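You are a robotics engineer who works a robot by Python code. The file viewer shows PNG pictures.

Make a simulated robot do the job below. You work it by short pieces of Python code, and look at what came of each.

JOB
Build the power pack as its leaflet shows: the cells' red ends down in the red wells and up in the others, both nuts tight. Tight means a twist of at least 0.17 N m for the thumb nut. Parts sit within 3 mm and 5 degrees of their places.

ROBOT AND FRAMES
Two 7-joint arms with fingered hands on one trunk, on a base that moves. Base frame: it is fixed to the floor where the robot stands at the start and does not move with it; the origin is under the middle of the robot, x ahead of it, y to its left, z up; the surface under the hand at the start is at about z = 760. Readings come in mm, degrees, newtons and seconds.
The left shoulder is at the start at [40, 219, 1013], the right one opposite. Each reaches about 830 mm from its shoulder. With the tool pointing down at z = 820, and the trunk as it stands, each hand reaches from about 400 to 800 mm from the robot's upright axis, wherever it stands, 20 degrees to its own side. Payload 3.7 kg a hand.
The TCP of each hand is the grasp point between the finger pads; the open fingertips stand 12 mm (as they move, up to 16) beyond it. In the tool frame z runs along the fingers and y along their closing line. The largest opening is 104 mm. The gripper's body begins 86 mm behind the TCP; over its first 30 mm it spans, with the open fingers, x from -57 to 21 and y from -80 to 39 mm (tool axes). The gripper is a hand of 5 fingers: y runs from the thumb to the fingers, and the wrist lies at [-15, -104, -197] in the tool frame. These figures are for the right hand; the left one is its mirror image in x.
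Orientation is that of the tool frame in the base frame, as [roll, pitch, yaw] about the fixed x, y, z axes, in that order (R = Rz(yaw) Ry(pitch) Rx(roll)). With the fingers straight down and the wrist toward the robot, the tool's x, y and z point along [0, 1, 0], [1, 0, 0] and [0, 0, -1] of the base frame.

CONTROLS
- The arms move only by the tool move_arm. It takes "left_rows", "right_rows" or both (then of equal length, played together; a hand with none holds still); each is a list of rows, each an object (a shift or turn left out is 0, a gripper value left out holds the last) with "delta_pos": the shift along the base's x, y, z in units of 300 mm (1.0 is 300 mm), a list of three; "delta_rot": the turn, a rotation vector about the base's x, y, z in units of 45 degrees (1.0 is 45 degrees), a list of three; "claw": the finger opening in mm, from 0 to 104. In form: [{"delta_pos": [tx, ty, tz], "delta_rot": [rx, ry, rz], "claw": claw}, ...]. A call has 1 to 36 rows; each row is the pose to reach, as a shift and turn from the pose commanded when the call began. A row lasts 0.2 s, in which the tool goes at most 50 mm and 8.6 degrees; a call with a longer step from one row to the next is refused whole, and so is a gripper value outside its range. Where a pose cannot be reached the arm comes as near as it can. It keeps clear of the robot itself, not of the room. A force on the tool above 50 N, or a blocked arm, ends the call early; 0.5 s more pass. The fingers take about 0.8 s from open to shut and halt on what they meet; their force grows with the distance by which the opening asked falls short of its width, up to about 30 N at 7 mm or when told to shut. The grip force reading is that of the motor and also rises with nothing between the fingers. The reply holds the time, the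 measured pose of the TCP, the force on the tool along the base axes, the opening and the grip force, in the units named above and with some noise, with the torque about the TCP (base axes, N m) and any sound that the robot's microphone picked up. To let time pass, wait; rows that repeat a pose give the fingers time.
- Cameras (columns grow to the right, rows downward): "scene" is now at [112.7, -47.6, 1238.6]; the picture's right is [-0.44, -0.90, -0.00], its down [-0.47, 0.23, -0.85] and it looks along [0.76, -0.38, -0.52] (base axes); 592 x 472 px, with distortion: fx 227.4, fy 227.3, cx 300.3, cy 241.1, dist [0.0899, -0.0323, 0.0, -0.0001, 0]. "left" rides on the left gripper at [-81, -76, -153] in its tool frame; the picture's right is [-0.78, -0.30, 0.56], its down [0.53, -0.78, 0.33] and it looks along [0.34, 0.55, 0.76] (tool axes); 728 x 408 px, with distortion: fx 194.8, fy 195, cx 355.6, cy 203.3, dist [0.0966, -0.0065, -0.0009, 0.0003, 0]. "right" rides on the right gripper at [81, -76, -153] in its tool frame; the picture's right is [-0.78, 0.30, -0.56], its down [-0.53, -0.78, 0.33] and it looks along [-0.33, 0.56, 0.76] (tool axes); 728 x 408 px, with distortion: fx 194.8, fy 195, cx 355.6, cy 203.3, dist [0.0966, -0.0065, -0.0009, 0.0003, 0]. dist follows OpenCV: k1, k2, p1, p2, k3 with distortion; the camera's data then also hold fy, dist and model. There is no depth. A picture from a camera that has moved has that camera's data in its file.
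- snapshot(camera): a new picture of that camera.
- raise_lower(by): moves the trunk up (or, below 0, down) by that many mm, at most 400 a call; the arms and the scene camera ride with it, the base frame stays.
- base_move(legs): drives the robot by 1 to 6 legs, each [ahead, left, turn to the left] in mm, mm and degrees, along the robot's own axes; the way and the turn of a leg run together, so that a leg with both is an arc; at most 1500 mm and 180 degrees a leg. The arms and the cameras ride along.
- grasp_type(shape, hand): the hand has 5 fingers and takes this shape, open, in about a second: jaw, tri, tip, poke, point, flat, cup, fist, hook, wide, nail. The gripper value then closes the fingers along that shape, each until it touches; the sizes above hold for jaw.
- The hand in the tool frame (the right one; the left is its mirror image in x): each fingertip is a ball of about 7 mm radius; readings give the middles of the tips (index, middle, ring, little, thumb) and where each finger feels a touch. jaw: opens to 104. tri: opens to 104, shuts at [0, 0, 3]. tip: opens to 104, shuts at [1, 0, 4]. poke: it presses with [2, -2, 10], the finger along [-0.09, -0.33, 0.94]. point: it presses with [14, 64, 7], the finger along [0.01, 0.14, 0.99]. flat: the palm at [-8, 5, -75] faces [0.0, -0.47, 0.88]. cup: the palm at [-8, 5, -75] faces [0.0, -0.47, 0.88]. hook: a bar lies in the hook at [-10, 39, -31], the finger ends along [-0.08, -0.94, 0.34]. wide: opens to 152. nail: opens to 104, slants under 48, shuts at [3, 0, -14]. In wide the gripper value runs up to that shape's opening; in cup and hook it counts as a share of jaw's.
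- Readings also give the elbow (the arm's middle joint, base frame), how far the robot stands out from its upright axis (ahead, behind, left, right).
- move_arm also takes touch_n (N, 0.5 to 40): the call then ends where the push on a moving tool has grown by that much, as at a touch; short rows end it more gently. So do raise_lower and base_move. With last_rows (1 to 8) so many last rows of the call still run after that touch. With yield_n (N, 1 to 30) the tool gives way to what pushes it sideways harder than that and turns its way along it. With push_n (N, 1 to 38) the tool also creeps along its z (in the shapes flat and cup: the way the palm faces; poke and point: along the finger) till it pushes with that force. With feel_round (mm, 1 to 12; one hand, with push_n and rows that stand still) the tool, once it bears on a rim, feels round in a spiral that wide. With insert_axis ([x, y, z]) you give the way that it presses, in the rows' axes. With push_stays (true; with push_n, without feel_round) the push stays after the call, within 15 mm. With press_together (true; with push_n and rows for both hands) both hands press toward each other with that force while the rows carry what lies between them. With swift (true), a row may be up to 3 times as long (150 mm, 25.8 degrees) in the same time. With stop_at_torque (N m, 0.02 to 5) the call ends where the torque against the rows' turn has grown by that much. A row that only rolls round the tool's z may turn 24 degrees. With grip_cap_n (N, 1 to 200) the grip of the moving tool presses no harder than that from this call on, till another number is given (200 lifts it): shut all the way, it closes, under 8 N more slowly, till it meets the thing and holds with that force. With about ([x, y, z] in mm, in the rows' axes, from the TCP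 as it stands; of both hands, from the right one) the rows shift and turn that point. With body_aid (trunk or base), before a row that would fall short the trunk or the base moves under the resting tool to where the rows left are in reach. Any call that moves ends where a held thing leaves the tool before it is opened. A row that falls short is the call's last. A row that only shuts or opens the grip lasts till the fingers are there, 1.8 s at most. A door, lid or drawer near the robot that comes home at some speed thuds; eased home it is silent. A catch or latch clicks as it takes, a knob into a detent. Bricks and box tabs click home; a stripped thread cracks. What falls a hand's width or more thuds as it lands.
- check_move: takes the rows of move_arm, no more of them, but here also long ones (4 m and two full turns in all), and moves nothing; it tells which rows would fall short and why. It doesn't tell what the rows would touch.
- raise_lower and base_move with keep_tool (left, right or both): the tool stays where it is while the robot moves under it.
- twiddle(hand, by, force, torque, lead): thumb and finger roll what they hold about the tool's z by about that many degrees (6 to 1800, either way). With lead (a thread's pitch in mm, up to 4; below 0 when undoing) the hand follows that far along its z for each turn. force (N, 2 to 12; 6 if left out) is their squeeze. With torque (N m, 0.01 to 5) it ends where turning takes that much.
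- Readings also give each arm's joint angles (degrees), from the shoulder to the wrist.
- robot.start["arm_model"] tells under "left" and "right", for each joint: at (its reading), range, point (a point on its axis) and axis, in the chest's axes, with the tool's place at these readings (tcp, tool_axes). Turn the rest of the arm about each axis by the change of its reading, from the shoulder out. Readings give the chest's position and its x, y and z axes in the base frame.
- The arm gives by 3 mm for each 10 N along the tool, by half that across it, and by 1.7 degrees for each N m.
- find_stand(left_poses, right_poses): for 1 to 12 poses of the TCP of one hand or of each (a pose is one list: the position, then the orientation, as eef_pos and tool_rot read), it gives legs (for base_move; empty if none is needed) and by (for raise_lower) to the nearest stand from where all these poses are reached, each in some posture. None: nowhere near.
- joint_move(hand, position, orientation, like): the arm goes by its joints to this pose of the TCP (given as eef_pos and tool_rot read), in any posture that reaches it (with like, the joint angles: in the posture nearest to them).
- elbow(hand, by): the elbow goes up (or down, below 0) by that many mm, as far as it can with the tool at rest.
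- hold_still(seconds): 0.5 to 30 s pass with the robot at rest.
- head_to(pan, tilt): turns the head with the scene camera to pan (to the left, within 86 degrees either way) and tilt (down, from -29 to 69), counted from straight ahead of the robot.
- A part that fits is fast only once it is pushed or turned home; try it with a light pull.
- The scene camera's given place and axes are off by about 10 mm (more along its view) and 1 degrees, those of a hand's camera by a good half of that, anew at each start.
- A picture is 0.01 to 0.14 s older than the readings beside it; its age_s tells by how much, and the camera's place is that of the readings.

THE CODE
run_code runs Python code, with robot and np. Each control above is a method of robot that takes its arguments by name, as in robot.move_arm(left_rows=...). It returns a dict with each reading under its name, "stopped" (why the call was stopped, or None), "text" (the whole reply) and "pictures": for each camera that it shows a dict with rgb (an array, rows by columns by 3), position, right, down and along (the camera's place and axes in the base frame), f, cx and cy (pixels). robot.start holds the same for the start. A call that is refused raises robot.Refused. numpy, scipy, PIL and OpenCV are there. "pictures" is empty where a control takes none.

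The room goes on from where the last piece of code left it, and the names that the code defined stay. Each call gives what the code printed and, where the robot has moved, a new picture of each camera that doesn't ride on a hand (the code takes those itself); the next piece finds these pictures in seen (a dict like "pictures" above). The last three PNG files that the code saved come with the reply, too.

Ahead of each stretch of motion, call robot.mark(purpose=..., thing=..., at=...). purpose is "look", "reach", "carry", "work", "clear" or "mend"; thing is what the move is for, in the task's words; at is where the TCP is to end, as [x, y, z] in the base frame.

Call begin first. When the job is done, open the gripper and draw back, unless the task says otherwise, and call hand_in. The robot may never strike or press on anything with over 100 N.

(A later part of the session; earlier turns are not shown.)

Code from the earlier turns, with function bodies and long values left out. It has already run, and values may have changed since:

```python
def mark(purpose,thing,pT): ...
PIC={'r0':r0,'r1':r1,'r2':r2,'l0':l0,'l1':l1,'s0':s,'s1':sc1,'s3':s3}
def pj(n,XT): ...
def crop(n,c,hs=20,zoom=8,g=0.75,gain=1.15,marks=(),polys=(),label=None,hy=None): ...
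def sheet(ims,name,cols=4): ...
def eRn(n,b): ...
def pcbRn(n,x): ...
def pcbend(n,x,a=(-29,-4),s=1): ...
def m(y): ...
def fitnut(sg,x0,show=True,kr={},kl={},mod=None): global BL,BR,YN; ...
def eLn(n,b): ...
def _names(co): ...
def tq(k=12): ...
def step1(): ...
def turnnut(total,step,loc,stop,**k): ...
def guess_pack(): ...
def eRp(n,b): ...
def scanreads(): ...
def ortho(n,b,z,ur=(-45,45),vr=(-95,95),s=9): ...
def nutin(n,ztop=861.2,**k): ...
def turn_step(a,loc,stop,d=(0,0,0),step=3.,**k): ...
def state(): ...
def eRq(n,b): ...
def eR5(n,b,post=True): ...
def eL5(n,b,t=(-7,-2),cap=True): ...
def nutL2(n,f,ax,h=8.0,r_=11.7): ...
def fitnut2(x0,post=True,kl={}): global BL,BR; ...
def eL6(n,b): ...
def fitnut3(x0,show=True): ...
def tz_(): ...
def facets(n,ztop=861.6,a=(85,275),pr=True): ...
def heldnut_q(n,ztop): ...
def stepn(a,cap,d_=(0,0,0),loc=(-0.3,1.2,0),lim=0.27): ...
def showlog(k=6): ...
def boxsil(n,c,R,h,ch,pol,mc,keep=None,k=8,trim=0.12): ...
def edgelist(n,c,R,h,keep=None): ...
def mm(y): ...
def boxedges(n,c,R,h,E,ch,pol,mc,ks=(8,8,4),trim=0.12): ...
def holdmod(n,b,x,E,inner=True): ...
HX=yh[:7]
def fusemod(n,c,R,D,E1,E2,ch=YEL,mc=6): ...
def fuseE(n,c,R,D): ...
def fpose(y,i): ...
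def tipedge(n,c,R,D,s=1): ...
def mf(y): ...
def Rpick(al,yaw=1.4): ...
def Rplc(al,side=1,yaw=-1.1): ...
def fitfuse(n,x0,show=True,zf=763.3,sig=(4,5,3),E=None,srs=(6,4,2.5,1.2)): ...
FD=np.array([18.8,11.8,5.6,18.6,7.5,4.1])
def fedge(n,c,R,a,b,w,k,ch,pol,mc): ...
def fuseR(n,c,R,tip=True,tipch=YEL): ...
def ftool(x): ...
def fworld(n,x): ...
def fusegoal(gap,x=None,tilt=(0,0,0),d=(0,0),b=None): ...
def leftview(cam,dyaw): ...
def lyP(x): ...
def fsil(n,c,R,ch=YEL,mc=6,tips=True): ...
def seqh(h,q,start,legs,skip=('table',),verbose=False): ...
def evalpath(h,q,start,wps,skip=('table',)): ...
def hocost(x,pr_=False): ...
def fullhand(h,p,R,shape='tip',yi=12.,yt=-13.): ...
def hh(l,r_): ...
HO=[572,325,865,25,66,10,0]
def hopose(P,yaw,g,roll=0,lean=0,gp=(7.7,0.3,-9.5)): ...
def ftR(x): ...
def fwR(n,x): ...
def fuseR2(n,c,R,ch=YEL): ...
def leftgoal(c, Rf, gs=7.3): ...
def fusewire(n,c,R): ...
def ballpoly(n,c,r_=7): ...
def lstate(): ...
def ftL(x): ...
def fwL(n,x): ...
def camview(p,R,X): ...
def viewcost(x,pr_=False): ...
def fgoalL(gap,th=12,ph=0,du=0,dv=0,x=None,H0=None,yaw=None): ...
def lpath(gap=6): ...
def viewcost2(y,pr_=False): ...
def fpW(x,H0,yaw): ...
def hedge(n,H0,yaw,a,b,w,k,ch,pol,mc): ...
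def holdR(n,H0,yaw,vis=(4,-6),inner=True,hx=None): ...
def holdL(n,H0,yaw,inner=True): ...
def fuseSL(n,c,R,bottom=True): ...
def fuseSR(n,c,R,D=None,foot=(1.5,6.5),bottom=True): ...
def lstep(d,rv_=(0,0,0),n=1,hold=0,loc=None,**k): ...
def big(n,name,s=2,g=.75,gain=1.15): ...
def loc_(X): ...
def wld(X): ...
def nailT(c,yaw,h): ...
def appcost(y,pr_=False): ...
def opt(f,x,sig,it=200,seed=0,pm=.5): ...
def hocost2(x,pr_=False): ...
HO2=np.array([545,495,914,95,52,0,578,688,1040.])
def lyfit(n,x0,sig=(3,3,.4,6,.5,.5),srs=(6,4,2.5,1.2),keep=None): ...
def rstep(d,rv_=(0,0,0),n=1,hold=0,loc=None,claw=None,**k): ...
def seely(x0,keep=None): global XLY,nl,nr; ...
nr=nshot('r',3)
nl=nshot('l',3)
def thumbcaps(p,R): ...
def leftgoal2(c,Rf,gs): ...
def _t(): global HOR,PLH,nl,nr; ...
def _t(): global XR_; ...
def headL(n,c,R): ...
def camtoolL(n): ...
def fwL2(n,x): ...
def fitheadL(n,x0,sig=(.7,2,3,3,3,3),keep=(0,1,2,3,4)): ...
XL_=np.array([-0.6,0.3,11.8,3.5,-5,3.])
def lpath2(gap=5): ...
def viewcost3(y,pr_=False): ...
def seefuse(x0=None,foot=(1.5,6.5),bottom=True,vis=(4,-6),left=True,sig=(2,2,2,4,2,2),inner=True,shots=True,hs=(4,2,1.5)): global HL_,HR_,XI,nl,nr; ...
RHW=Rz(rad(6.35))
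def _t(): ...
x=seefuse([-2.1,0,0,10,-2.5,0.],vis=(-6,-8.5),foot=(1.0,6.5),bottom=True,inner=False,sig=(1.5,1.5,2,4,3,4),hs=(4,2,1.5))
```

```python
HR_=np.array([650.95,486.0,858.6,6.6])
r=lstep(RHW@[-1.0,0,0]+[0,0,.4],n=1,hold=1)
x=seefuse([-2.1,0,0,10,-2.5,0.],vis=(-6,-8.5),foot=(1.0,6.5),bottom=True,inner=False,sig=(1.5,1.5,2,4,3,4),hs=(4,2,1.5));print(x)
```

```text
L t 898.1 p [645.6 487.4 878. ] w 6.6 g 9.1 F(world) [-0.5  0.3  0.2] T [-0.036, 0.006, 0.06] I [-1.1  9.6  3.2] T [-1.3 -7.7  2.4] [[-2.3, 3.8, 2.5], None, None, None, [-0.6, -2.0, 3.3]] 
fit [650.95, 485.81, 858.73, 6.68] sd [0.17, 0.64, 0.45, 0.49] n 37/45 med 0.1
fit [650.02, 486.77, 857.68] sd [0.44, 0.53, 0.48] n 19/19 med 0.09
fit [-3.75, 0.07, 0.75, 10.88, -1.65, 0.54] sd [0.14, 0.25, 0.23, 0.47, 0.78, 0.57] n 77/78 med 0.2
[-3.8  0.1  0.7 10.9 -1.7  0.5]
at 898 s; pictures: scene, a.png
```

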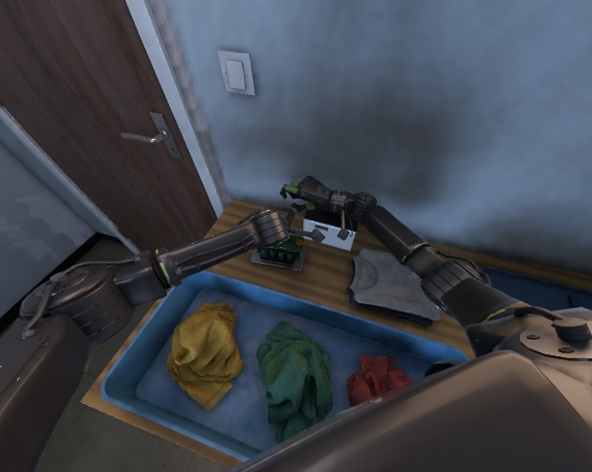

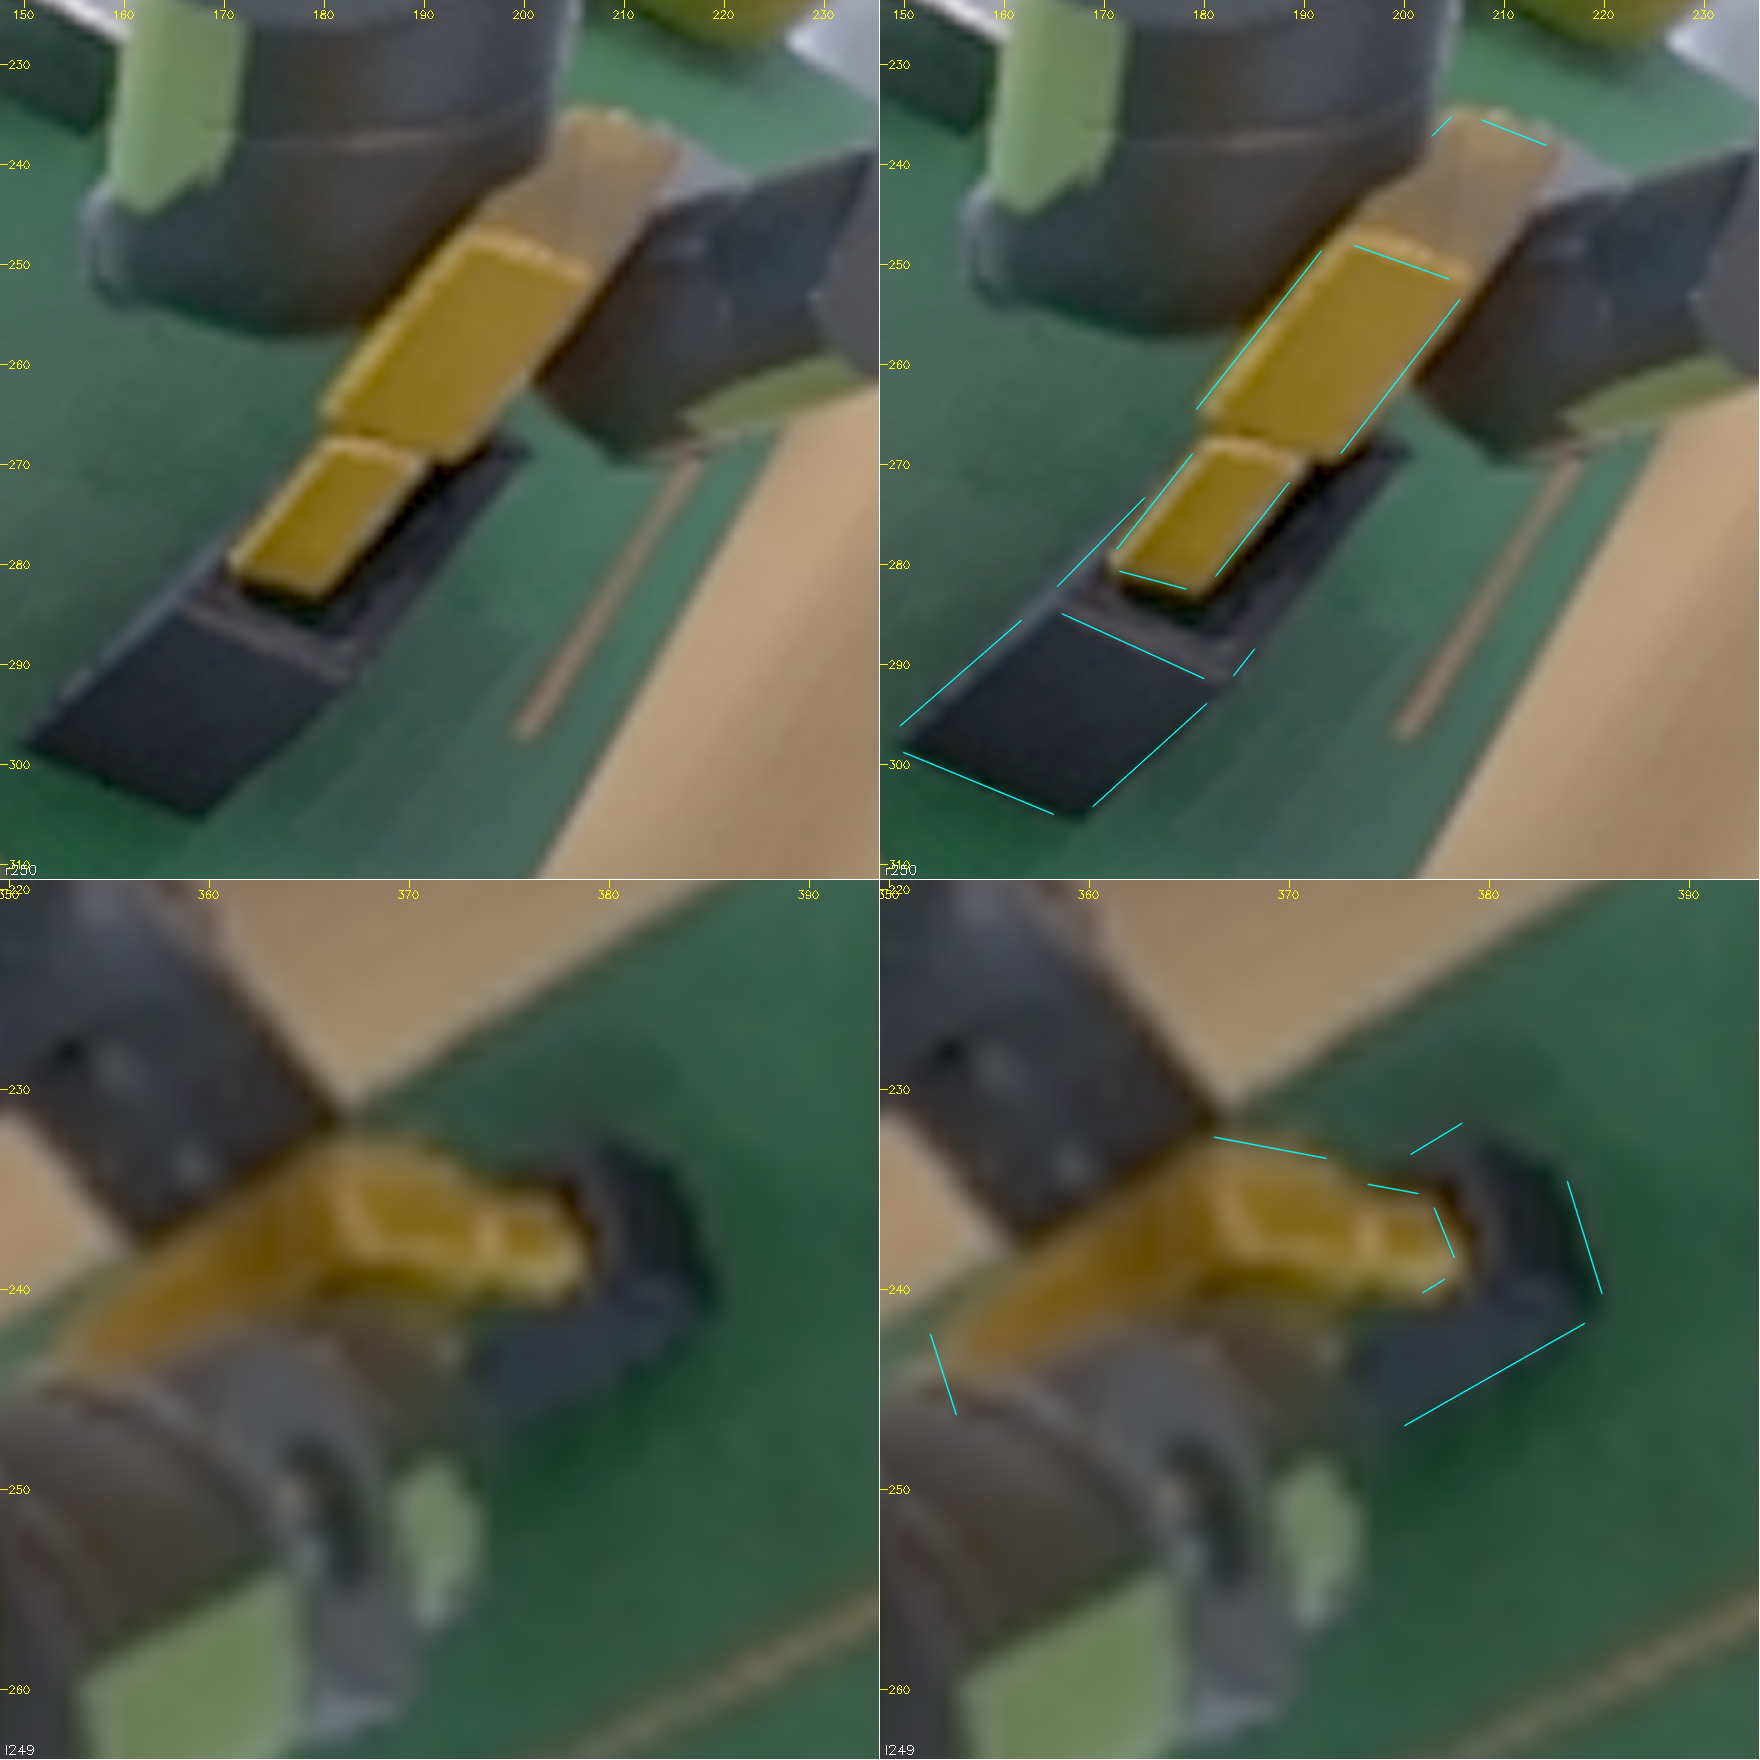

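```python
HR_=np.array([650.95,486.0,858.6,6.6])
r=lstep(RHW@[1.35,0,0]+[0,0,-.2],n=1,hold=2)
x=seefuse([-2.4,0,0.5,10.9,-1.7,0.4],vis=(-6,-8.5),foot=(1.0,6.5),bottom=True,inner=False,sig=(1.5,1.5,2,4,3,4),hs=(4,2,1.5));print(x)
```

```text
L t 898.7 p [647.3 487.8 875.8] w 6.7 g 8.0 F(world) [ 0.2 -0.5 -0.7] T [-0.01, -0.027, 0.0] I [-1.1  9.6  3.2] T [-1.3 -7.7  2.4] [[-1.8, 4.1, 3.3], None, None, None, [-0.3, -1.4, 2.3]] 
fit [650.76, 485.8, 858.77, 6.79] sd [0.14, 0.63, 0.45, 0.48] n 45/45 med 0.16
fit [651.48, 487.12, 857.78] sd [0.46, 0.56, 0.48] n 18/19 med 0.08
fit [-1.56, -0.1, 0.37, 11.97, -1.35, -0.15] sd [0.15, 0.25, 0.24, 0.48, 0.85, 0.62] n 75/78 med 0.18
[-1.6 -0.1  0.4 12.  -1.3 -0.2]
at 899 s; pictures: scene, a.png
```

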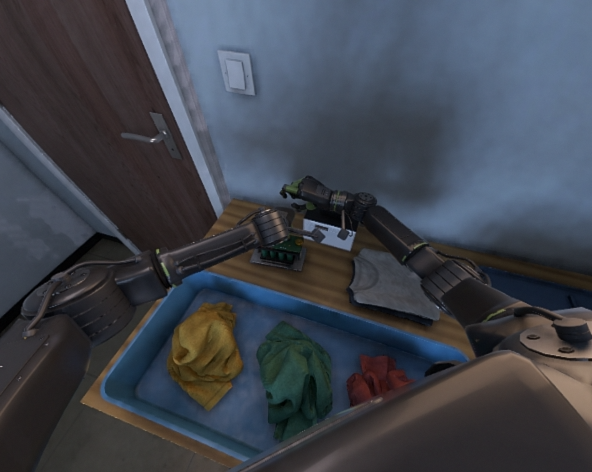

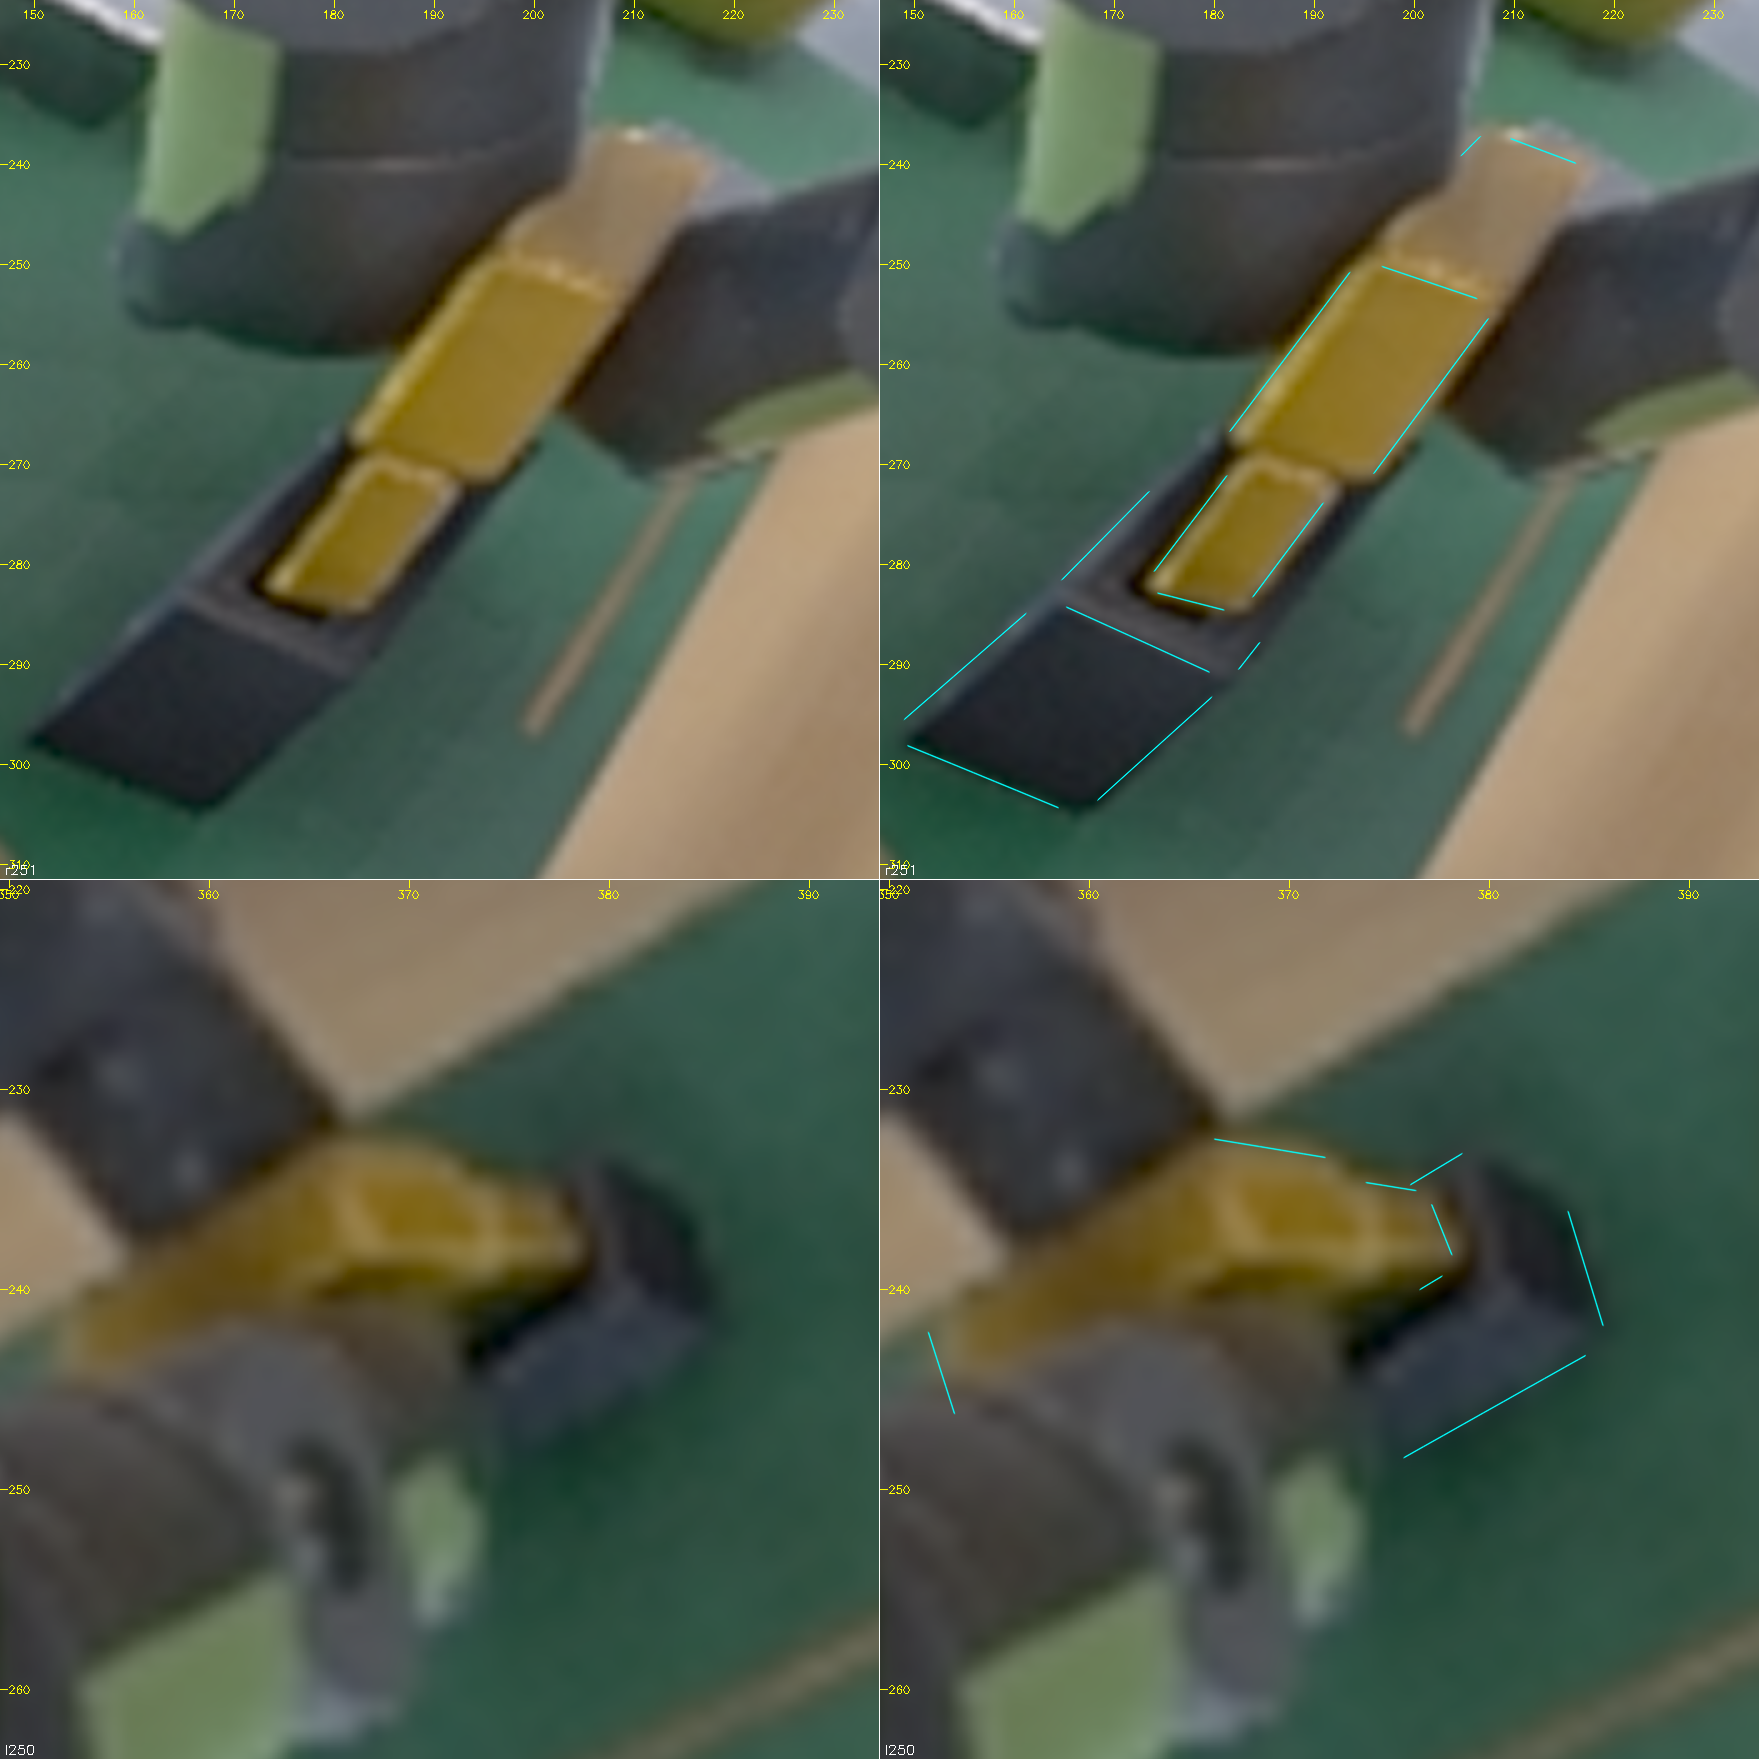

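```python
def _t():
    for i in range(195,252):
        n='r%d'%i
        if n in PIC:
            p=PIC[n];print(n,np.round(p['position'],0),np.round(p['along'],2),p.get('t',''))
_t()
print(HX,FD)
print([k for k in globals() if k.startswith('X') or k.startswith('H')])
```

```text
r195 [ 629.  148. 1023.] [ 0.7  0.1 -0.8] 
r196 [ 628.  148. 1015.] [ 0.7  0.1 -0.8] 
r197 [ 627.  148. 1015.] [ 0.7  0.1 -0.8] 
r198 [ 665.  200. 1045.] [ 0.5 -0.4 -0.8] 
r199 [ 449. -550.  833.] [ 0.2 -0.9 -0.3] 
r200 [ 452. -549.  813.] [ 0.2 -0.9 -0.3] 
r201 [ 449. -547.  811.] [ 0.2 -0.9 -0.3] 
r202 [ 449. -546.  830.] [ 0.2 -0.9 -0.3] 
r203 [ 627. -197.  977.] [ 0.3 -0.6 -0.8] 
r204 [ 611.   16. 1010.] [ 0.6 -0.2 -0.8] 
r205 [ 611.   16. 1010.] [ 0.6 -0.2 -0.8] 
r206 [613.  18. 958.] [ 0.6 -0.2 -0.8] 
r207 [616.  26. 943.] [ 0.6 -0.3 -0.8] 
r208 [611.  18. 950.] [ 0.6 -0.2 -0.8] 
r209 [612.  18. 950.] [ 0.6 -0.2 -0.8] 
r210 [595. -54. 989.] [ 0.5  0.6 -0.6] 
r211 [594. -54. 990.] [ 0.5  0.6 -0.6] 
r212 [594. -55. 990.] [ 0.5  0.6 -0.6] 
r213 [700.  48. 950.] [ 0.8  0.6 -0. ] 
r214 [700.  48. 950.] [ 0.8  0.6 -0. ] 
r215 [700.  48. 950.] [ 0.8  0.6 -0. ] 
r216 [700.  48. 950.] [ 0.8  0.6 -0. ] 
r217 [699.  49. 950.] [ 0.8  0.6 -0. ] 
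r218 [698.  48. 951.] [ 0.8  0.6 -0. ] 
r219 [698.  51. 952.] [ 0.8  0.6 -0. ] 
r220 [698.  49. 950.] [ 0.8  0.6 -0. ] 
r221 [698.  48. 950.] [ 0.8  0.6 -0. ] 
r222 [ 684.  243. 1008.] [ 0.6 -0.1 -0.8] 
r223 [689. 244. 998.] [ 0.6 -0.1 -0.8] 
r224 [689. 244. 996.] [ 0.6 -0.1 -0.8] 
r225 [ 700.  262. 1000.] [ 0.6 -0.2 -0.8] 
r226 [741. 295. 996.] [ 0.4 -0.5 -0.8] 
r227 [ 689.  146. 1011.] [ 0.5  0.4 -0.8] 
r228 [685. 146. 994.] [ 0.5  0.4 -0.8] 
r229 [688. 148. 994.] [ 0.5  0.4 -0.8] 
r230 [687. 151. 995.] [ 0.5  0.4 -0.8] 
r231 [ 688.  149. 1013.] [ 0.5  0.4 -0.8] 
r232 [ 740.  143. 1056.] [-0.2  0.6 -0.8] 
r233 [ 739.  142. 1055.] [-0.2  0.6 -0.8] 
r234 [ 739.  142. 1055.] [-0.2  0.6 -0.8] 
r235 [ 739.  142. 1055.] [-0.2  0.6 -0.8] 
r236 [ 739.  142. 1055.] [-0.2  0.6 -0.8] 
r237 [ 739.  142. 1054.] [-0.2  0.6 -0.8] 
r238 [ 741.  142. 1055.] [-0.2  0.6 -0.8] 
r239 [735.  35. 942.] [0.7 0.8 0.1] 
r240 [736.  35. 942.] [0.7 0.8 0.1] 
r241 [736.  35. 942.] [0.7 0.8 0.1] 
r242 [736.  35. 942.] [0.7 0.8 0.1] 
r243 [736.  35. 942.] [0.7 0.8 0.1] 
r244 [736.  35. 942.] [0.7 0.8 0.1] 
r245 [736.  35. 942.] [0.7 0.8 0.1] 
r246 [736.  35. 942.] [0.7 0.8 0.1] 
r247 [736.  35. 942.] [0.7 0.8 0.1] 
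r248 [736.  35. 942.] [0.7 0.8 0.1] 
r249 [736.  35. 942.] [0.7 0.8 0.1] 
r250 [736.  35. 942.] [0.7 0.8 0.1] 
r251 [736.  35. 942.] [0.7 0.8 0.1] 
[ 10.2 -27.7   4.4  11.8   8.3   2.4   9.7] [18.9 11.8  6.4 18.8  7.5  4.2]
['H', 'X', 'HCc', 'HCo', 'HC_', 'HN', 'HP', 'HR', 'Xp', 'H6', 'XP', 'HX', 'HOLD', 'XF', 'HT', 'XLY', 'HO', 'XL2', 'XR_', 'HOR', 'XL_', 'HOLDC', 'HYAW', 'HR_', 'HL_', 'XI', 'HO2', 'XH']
at 899 s; pictures: none, as the robot has not moved
```

```python
def _t():
    ims=[]
    for i in range(214,222):
        n='r%d'%i;a=np.asarray(PIC[n]['rgb'],float)
        if i==214:
            big(n,'b.png',2)
        ims.append(n)
    print(HOR,HO,HO2,XR_,XL_)
    c=pj('r216',np.array(HOR[:3])+[0,0,4])[0];print(c)
    sheet([crop(n,c,30,10,g=.55,gain=1.35) for n in ims]+[crop('r251',(180,276),30,10,g=.55,gain=1.35)],'a.png',3)
_t()
```

```text
(array([546.5, 499.6, 889.2]), array([[-0.7, -0.1, -0.7],
       [-0.1,  1. , -0.1],
       [ 0.7, -0. , -0.7]]), array([543.5, 470.1, 912.1]), array([[-0.1,  0.7,  0.7],
       [ 1. ,  0.1,  0.1],
       [ 0. ,  0.7, -0.7]])) [572, 325, 865, 25, 66, 10, 0] [ 545.  495.  914.   95.   52.    0.  578.  688. 1040.] [  6.  -30.6  -6.5  -3.7   3.5 -19.1] [-0.6  0.3 11.8  3.5 -5.   3. ]
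Traceback (most recent call last):
  File "code583", line 11, in <module>
    _t()
    ~~^^
  File "code583", line 9, in _t
    c=pj('r216',np.array(HOR[:3])+[0,0,4])[0];print(c)
                ~~~~~~~~^^^^^^^^^
ValueError: setting an array element with a sequence. The requested array has an inhomogeneous shape after 2 dimensions. The detected shape was (3, 3) + inhomogeneous part.
at 899 s; pictures: b.png
```

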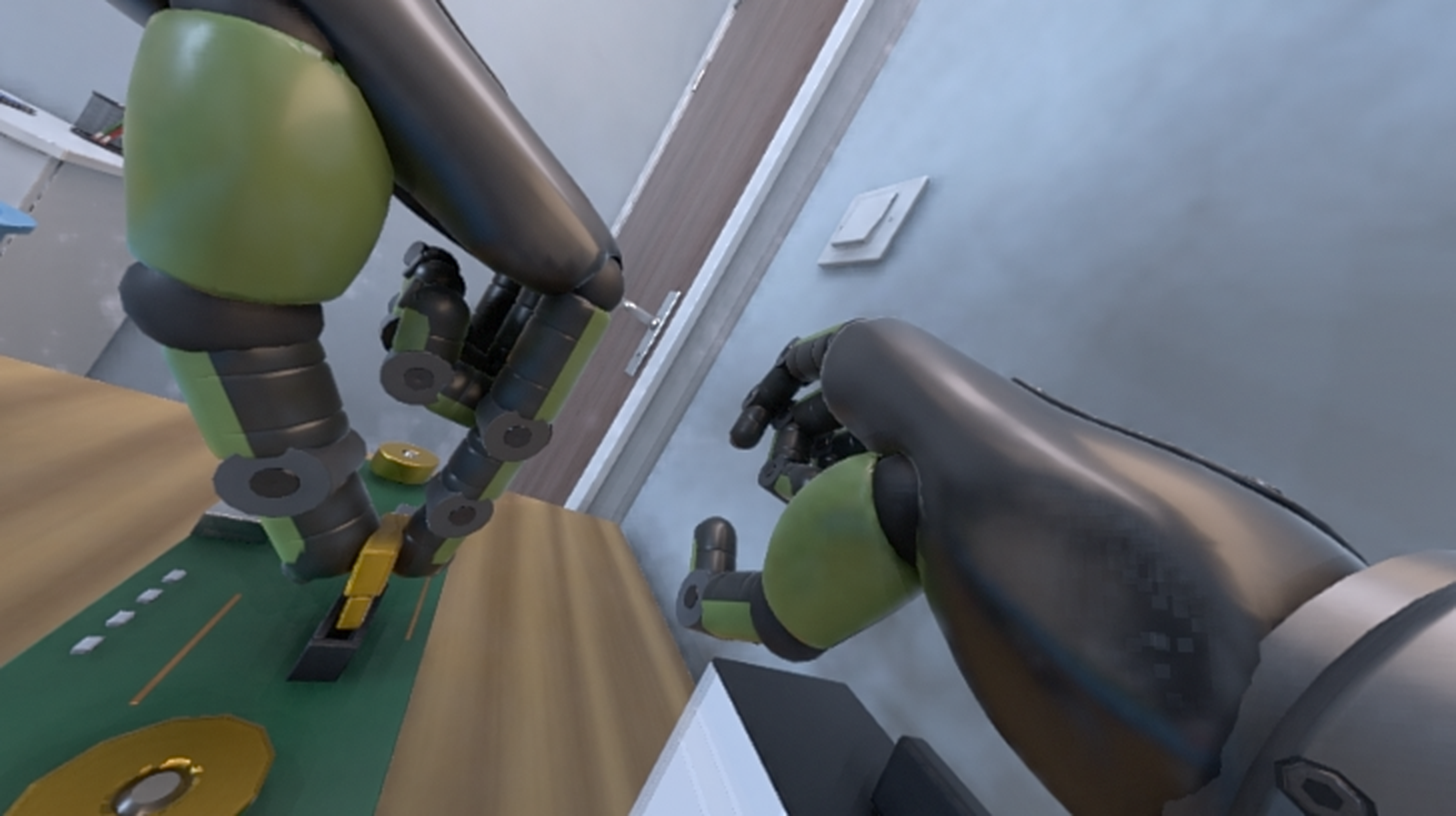

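```python
sheet([crop('r%d'%i,(176,304),32,10,g=.55,gain=1.35) for i in range(214,222)]+[crop('r251',(180,276),32,10,g=.55,gain=1.35)],'a.png',3)
```

```text
at 899 s; pictures: a.png
```

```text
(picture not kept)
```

```python
HR_=np.array([650.95,486.0,858.6,6.6])
r=lstep(RHW@[-.5,0.1,0],n=1,hold=2)
x=seefuse([-2.1,0,0.4,12,-1.4,0.],vis=(-6,-8.5),foot=(1.0,6.5),bottom=True,inner=False,sig=(1.5,1.5,2,4,3,4),hs=(4,2,1.5));print(x)
sheet([crop(n,(188,268),30,10,g=.55,gain=1.35) for n in ('r249','r251',nr)]+[crop(n,(372,240),15,20,g=.55,gain=1.35) for n in ('l248','l250',nl)],'b.png',3)
```

```text
L t 899.4 p [646.8 487.9 875.9] w 6.7 g 8.8 F(world) [ 0.1 -0.6 -0.9] T [0.004, -0.031, 0.0] I [-1.1  9.6  3.2] T [-1.3 -7.7  2.4] [[-1.5, 4.1, 2.9], None, None, None, [-1.3, -2.6, 2.2]] 
fit [650.75, 485.78, 858.7, 6.78] sd [0.14, 0.64, 0.45, 0.48] n 42/45 med 0.16
fit [651.23, 485.51, 857.66] sd [0.42, 0.5, 0.48] n 18/19 med 0.04
fit [-1.7, 0.04, 0.48, 13.61, -1.66, -0.46] sd [0.15, 0.25, 0.23, 0.44, 0.82, 0.63] n 76/78 med 0.18
[-1.7  0.   0.5 13.6 -1.7 -0.5]
at 899 s; pictures: scene, a.png, b.png
```

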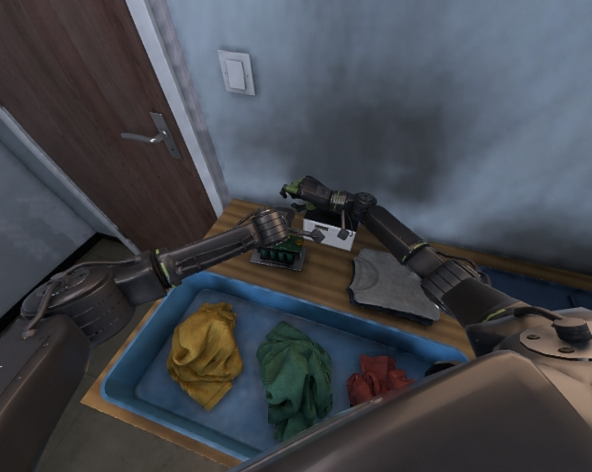

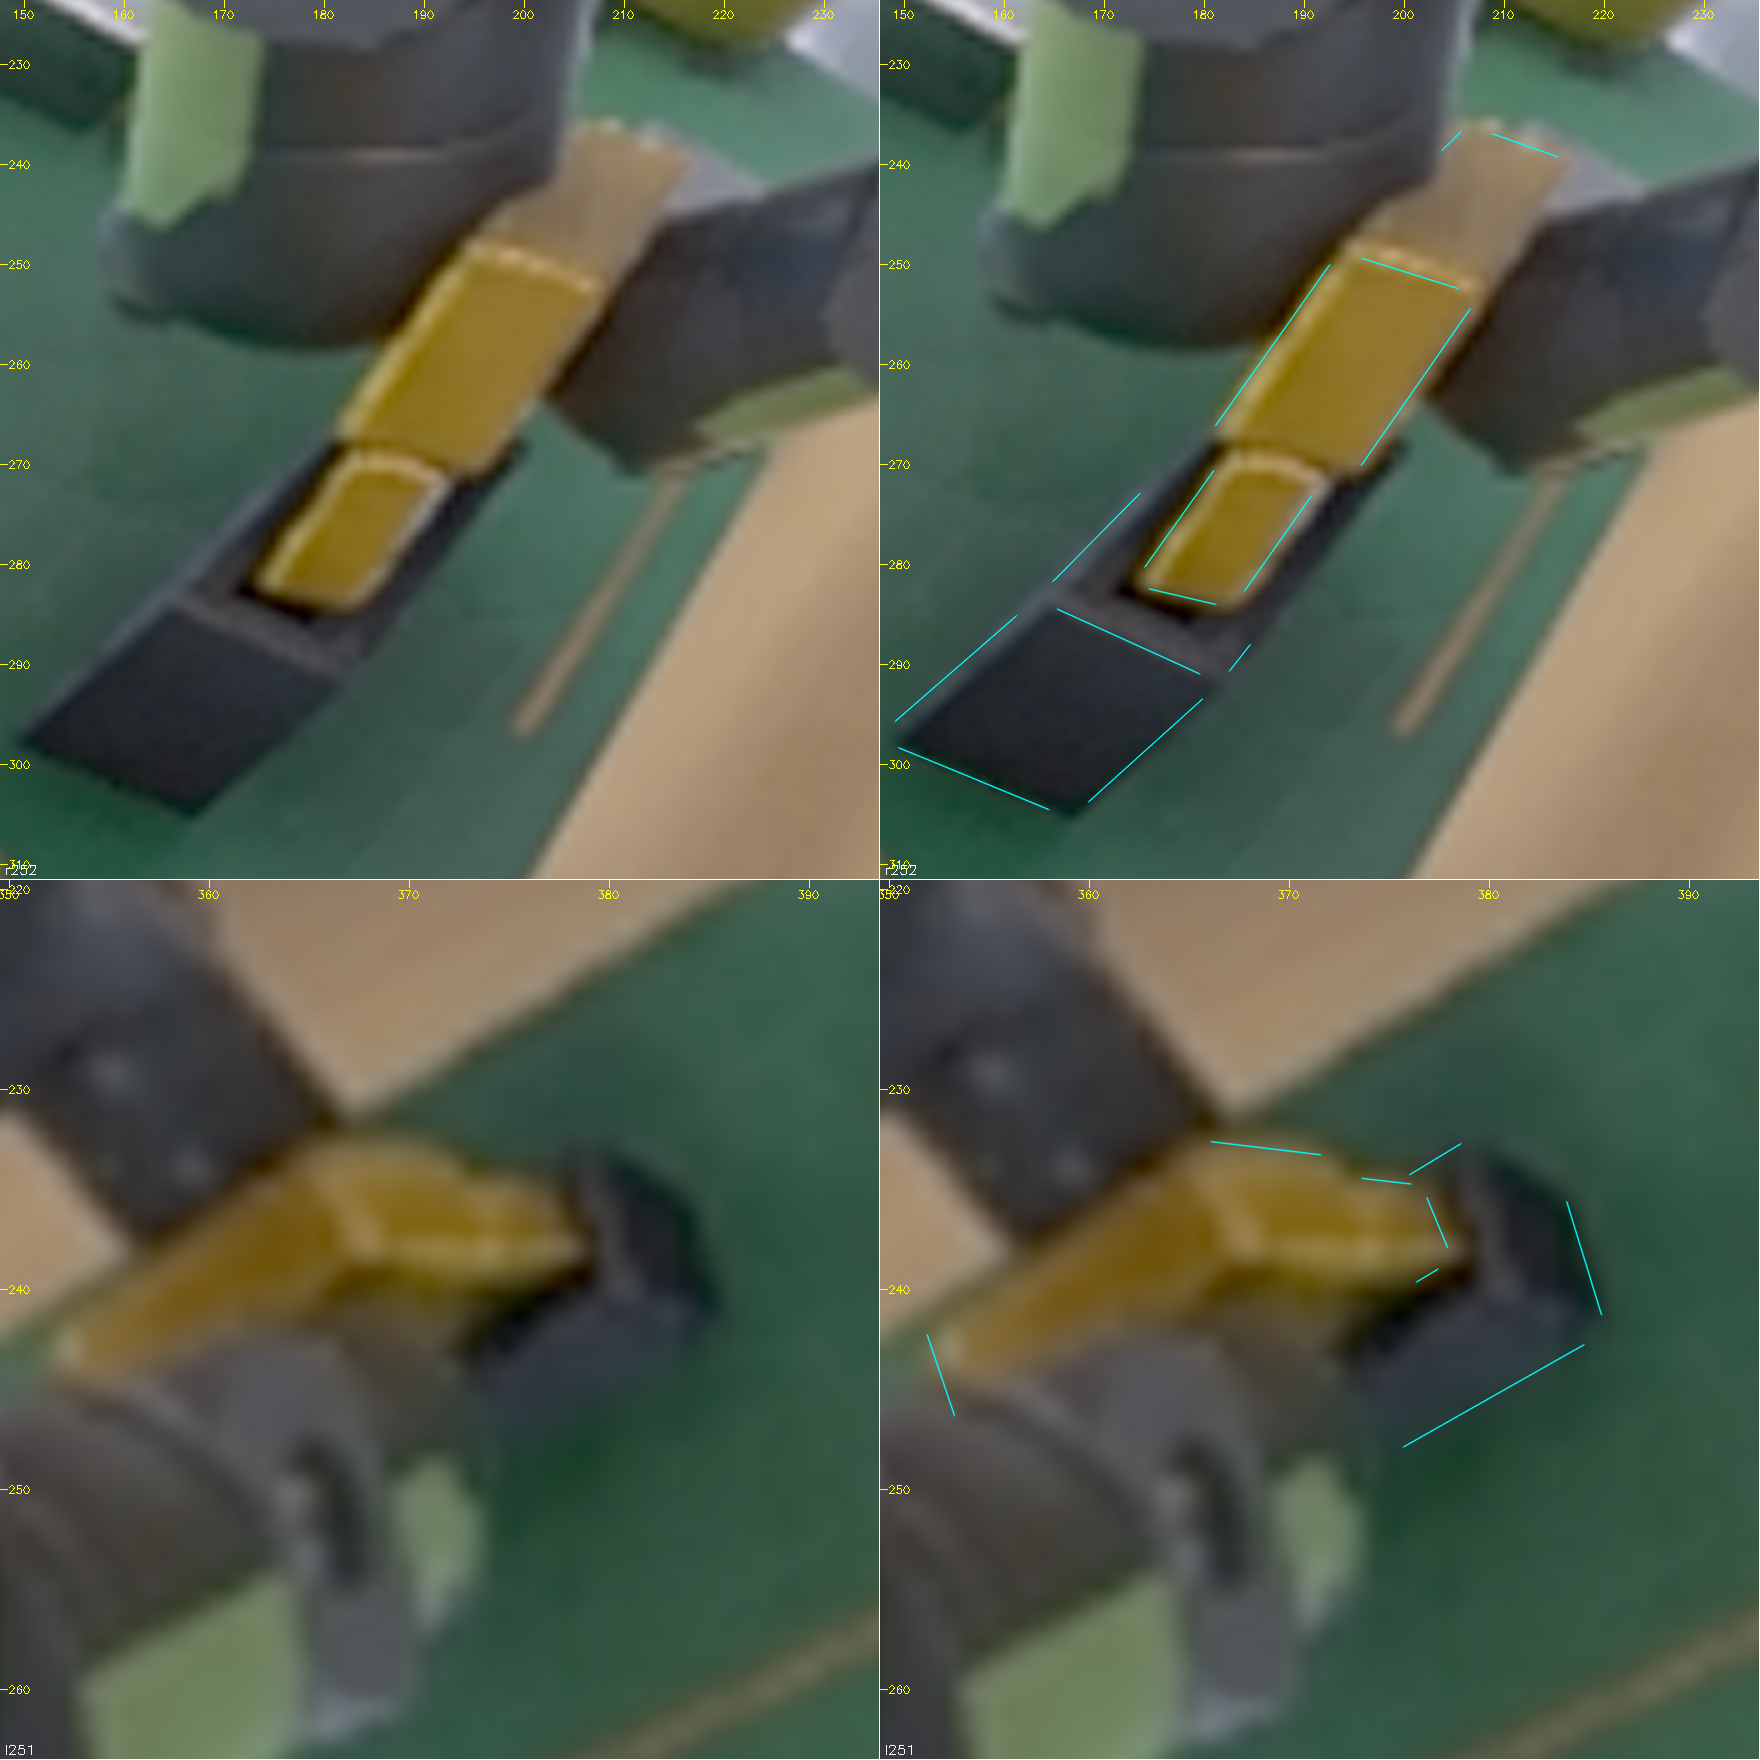

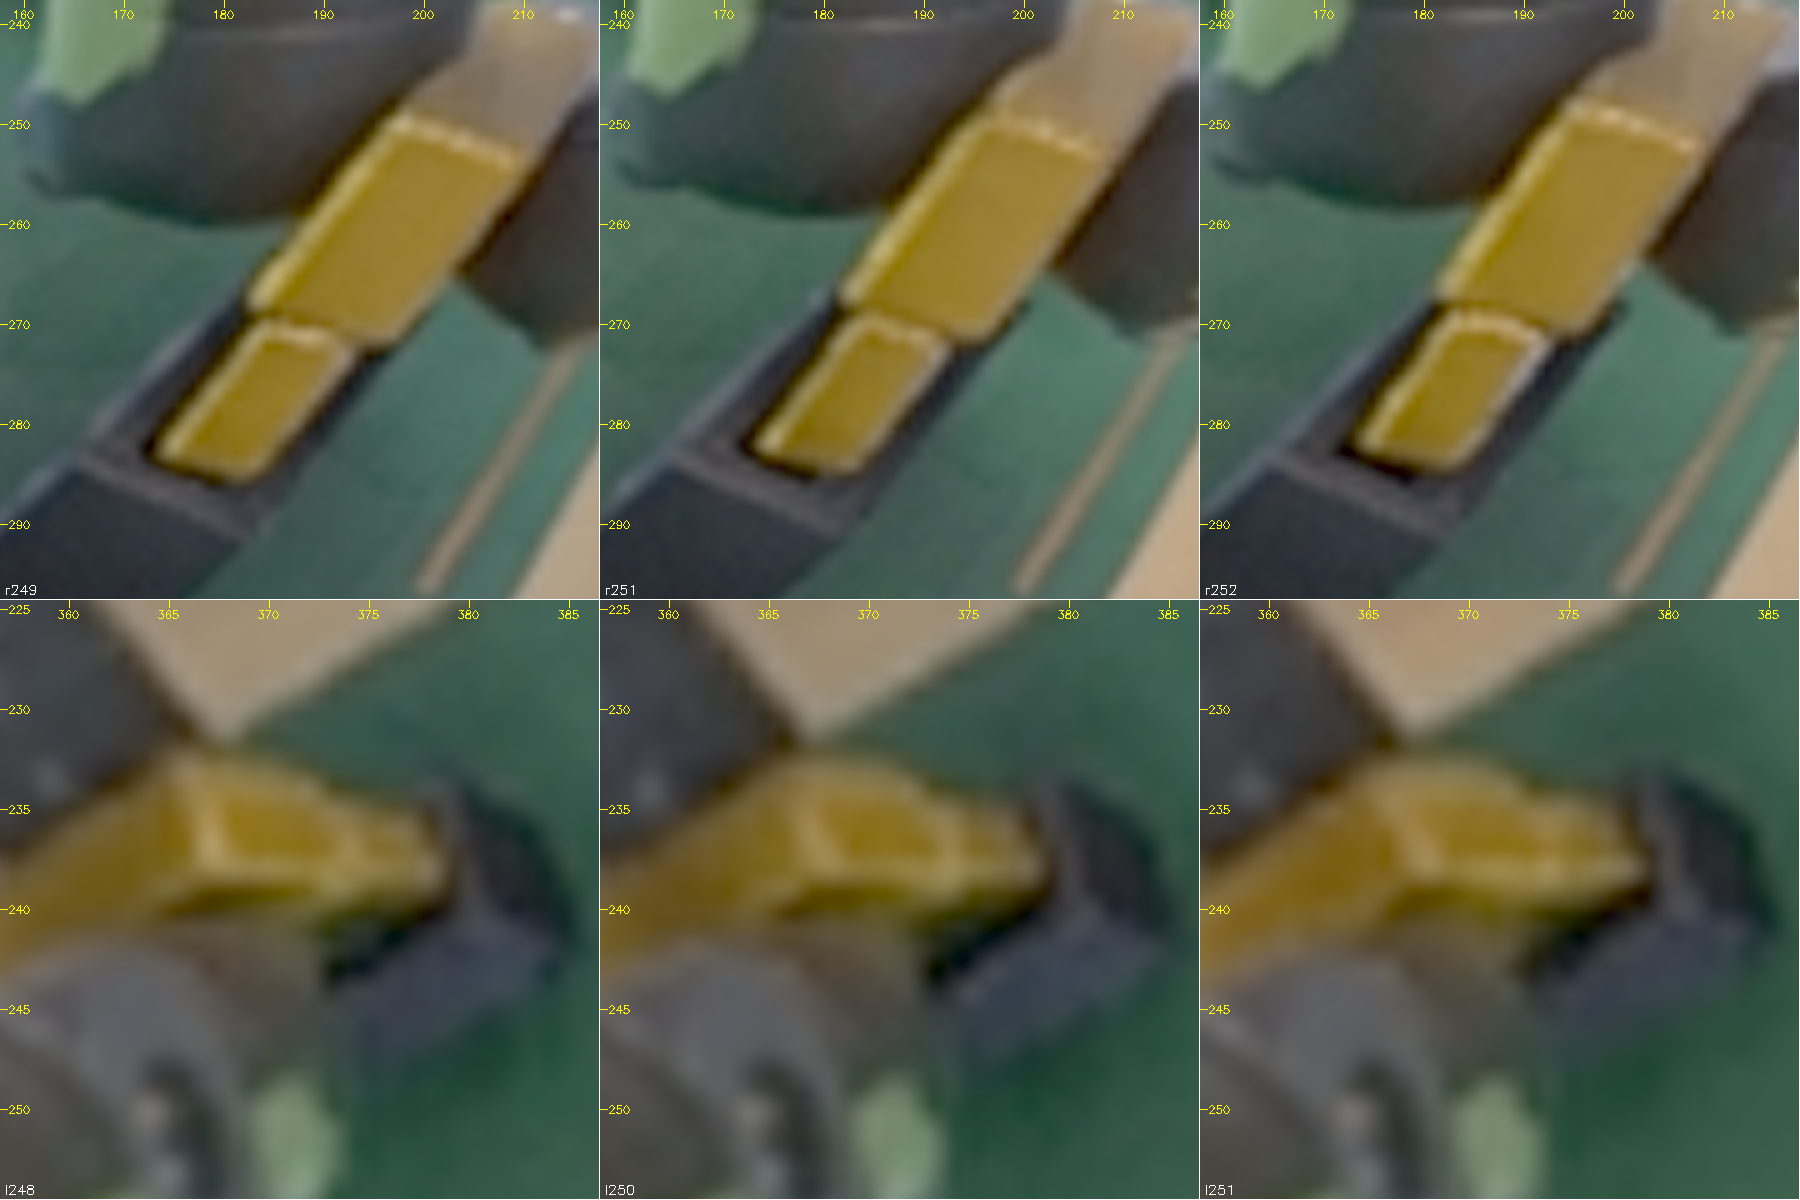

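```python
HR_=np.array([650.8,486.0,858.6,6.6])
r=lstep(RHW@[.45,0,0]+[0,0,-2.0],n=3,hold=2,touch_n=2.5)
x=seefuse([-1.6,0,-1,13,-1.4,0.],vis=(-8,-8.5),foot=(1.0,5.),bottom=False,inner=False,sig=(1.5,.7,2,4,3,4),hs=(4,2,1.5));print(x)
```

```text
L t 900.6 p [647.4 487.7 876.6] w 6.7 g 8.5 F(world) [0.7 0.3 1.2] T [0.017, -0.014, 0.01] I [-1.1  9.6  3.2] T [-1.3 -7.7  2.4] [[-1.8, 3.4, 2.8], None, None, None, [-1.7, -2.0, 1.8]] 
fit [650.87, 485.84, 858.63, 6.72] sd [0.16, 0.64, 0.46, 0.49] n 41/45 med 0.14
fit [651.6, 486.7, 857.77] sd [0.44, 0.58, 0.48] n 18/19 med 0.08
fit [-1.57, 0.47, -0.2, 13.1, 0.71, -0.37] sd [0.15, 0.34, 0.21, 0.49, 0.64, 0.61] n 59/61 med 0.17
[-1.6  0.5 -0.2 13.1  0.7 -0.4]
at 901 s; pictures: scene, a.png
```

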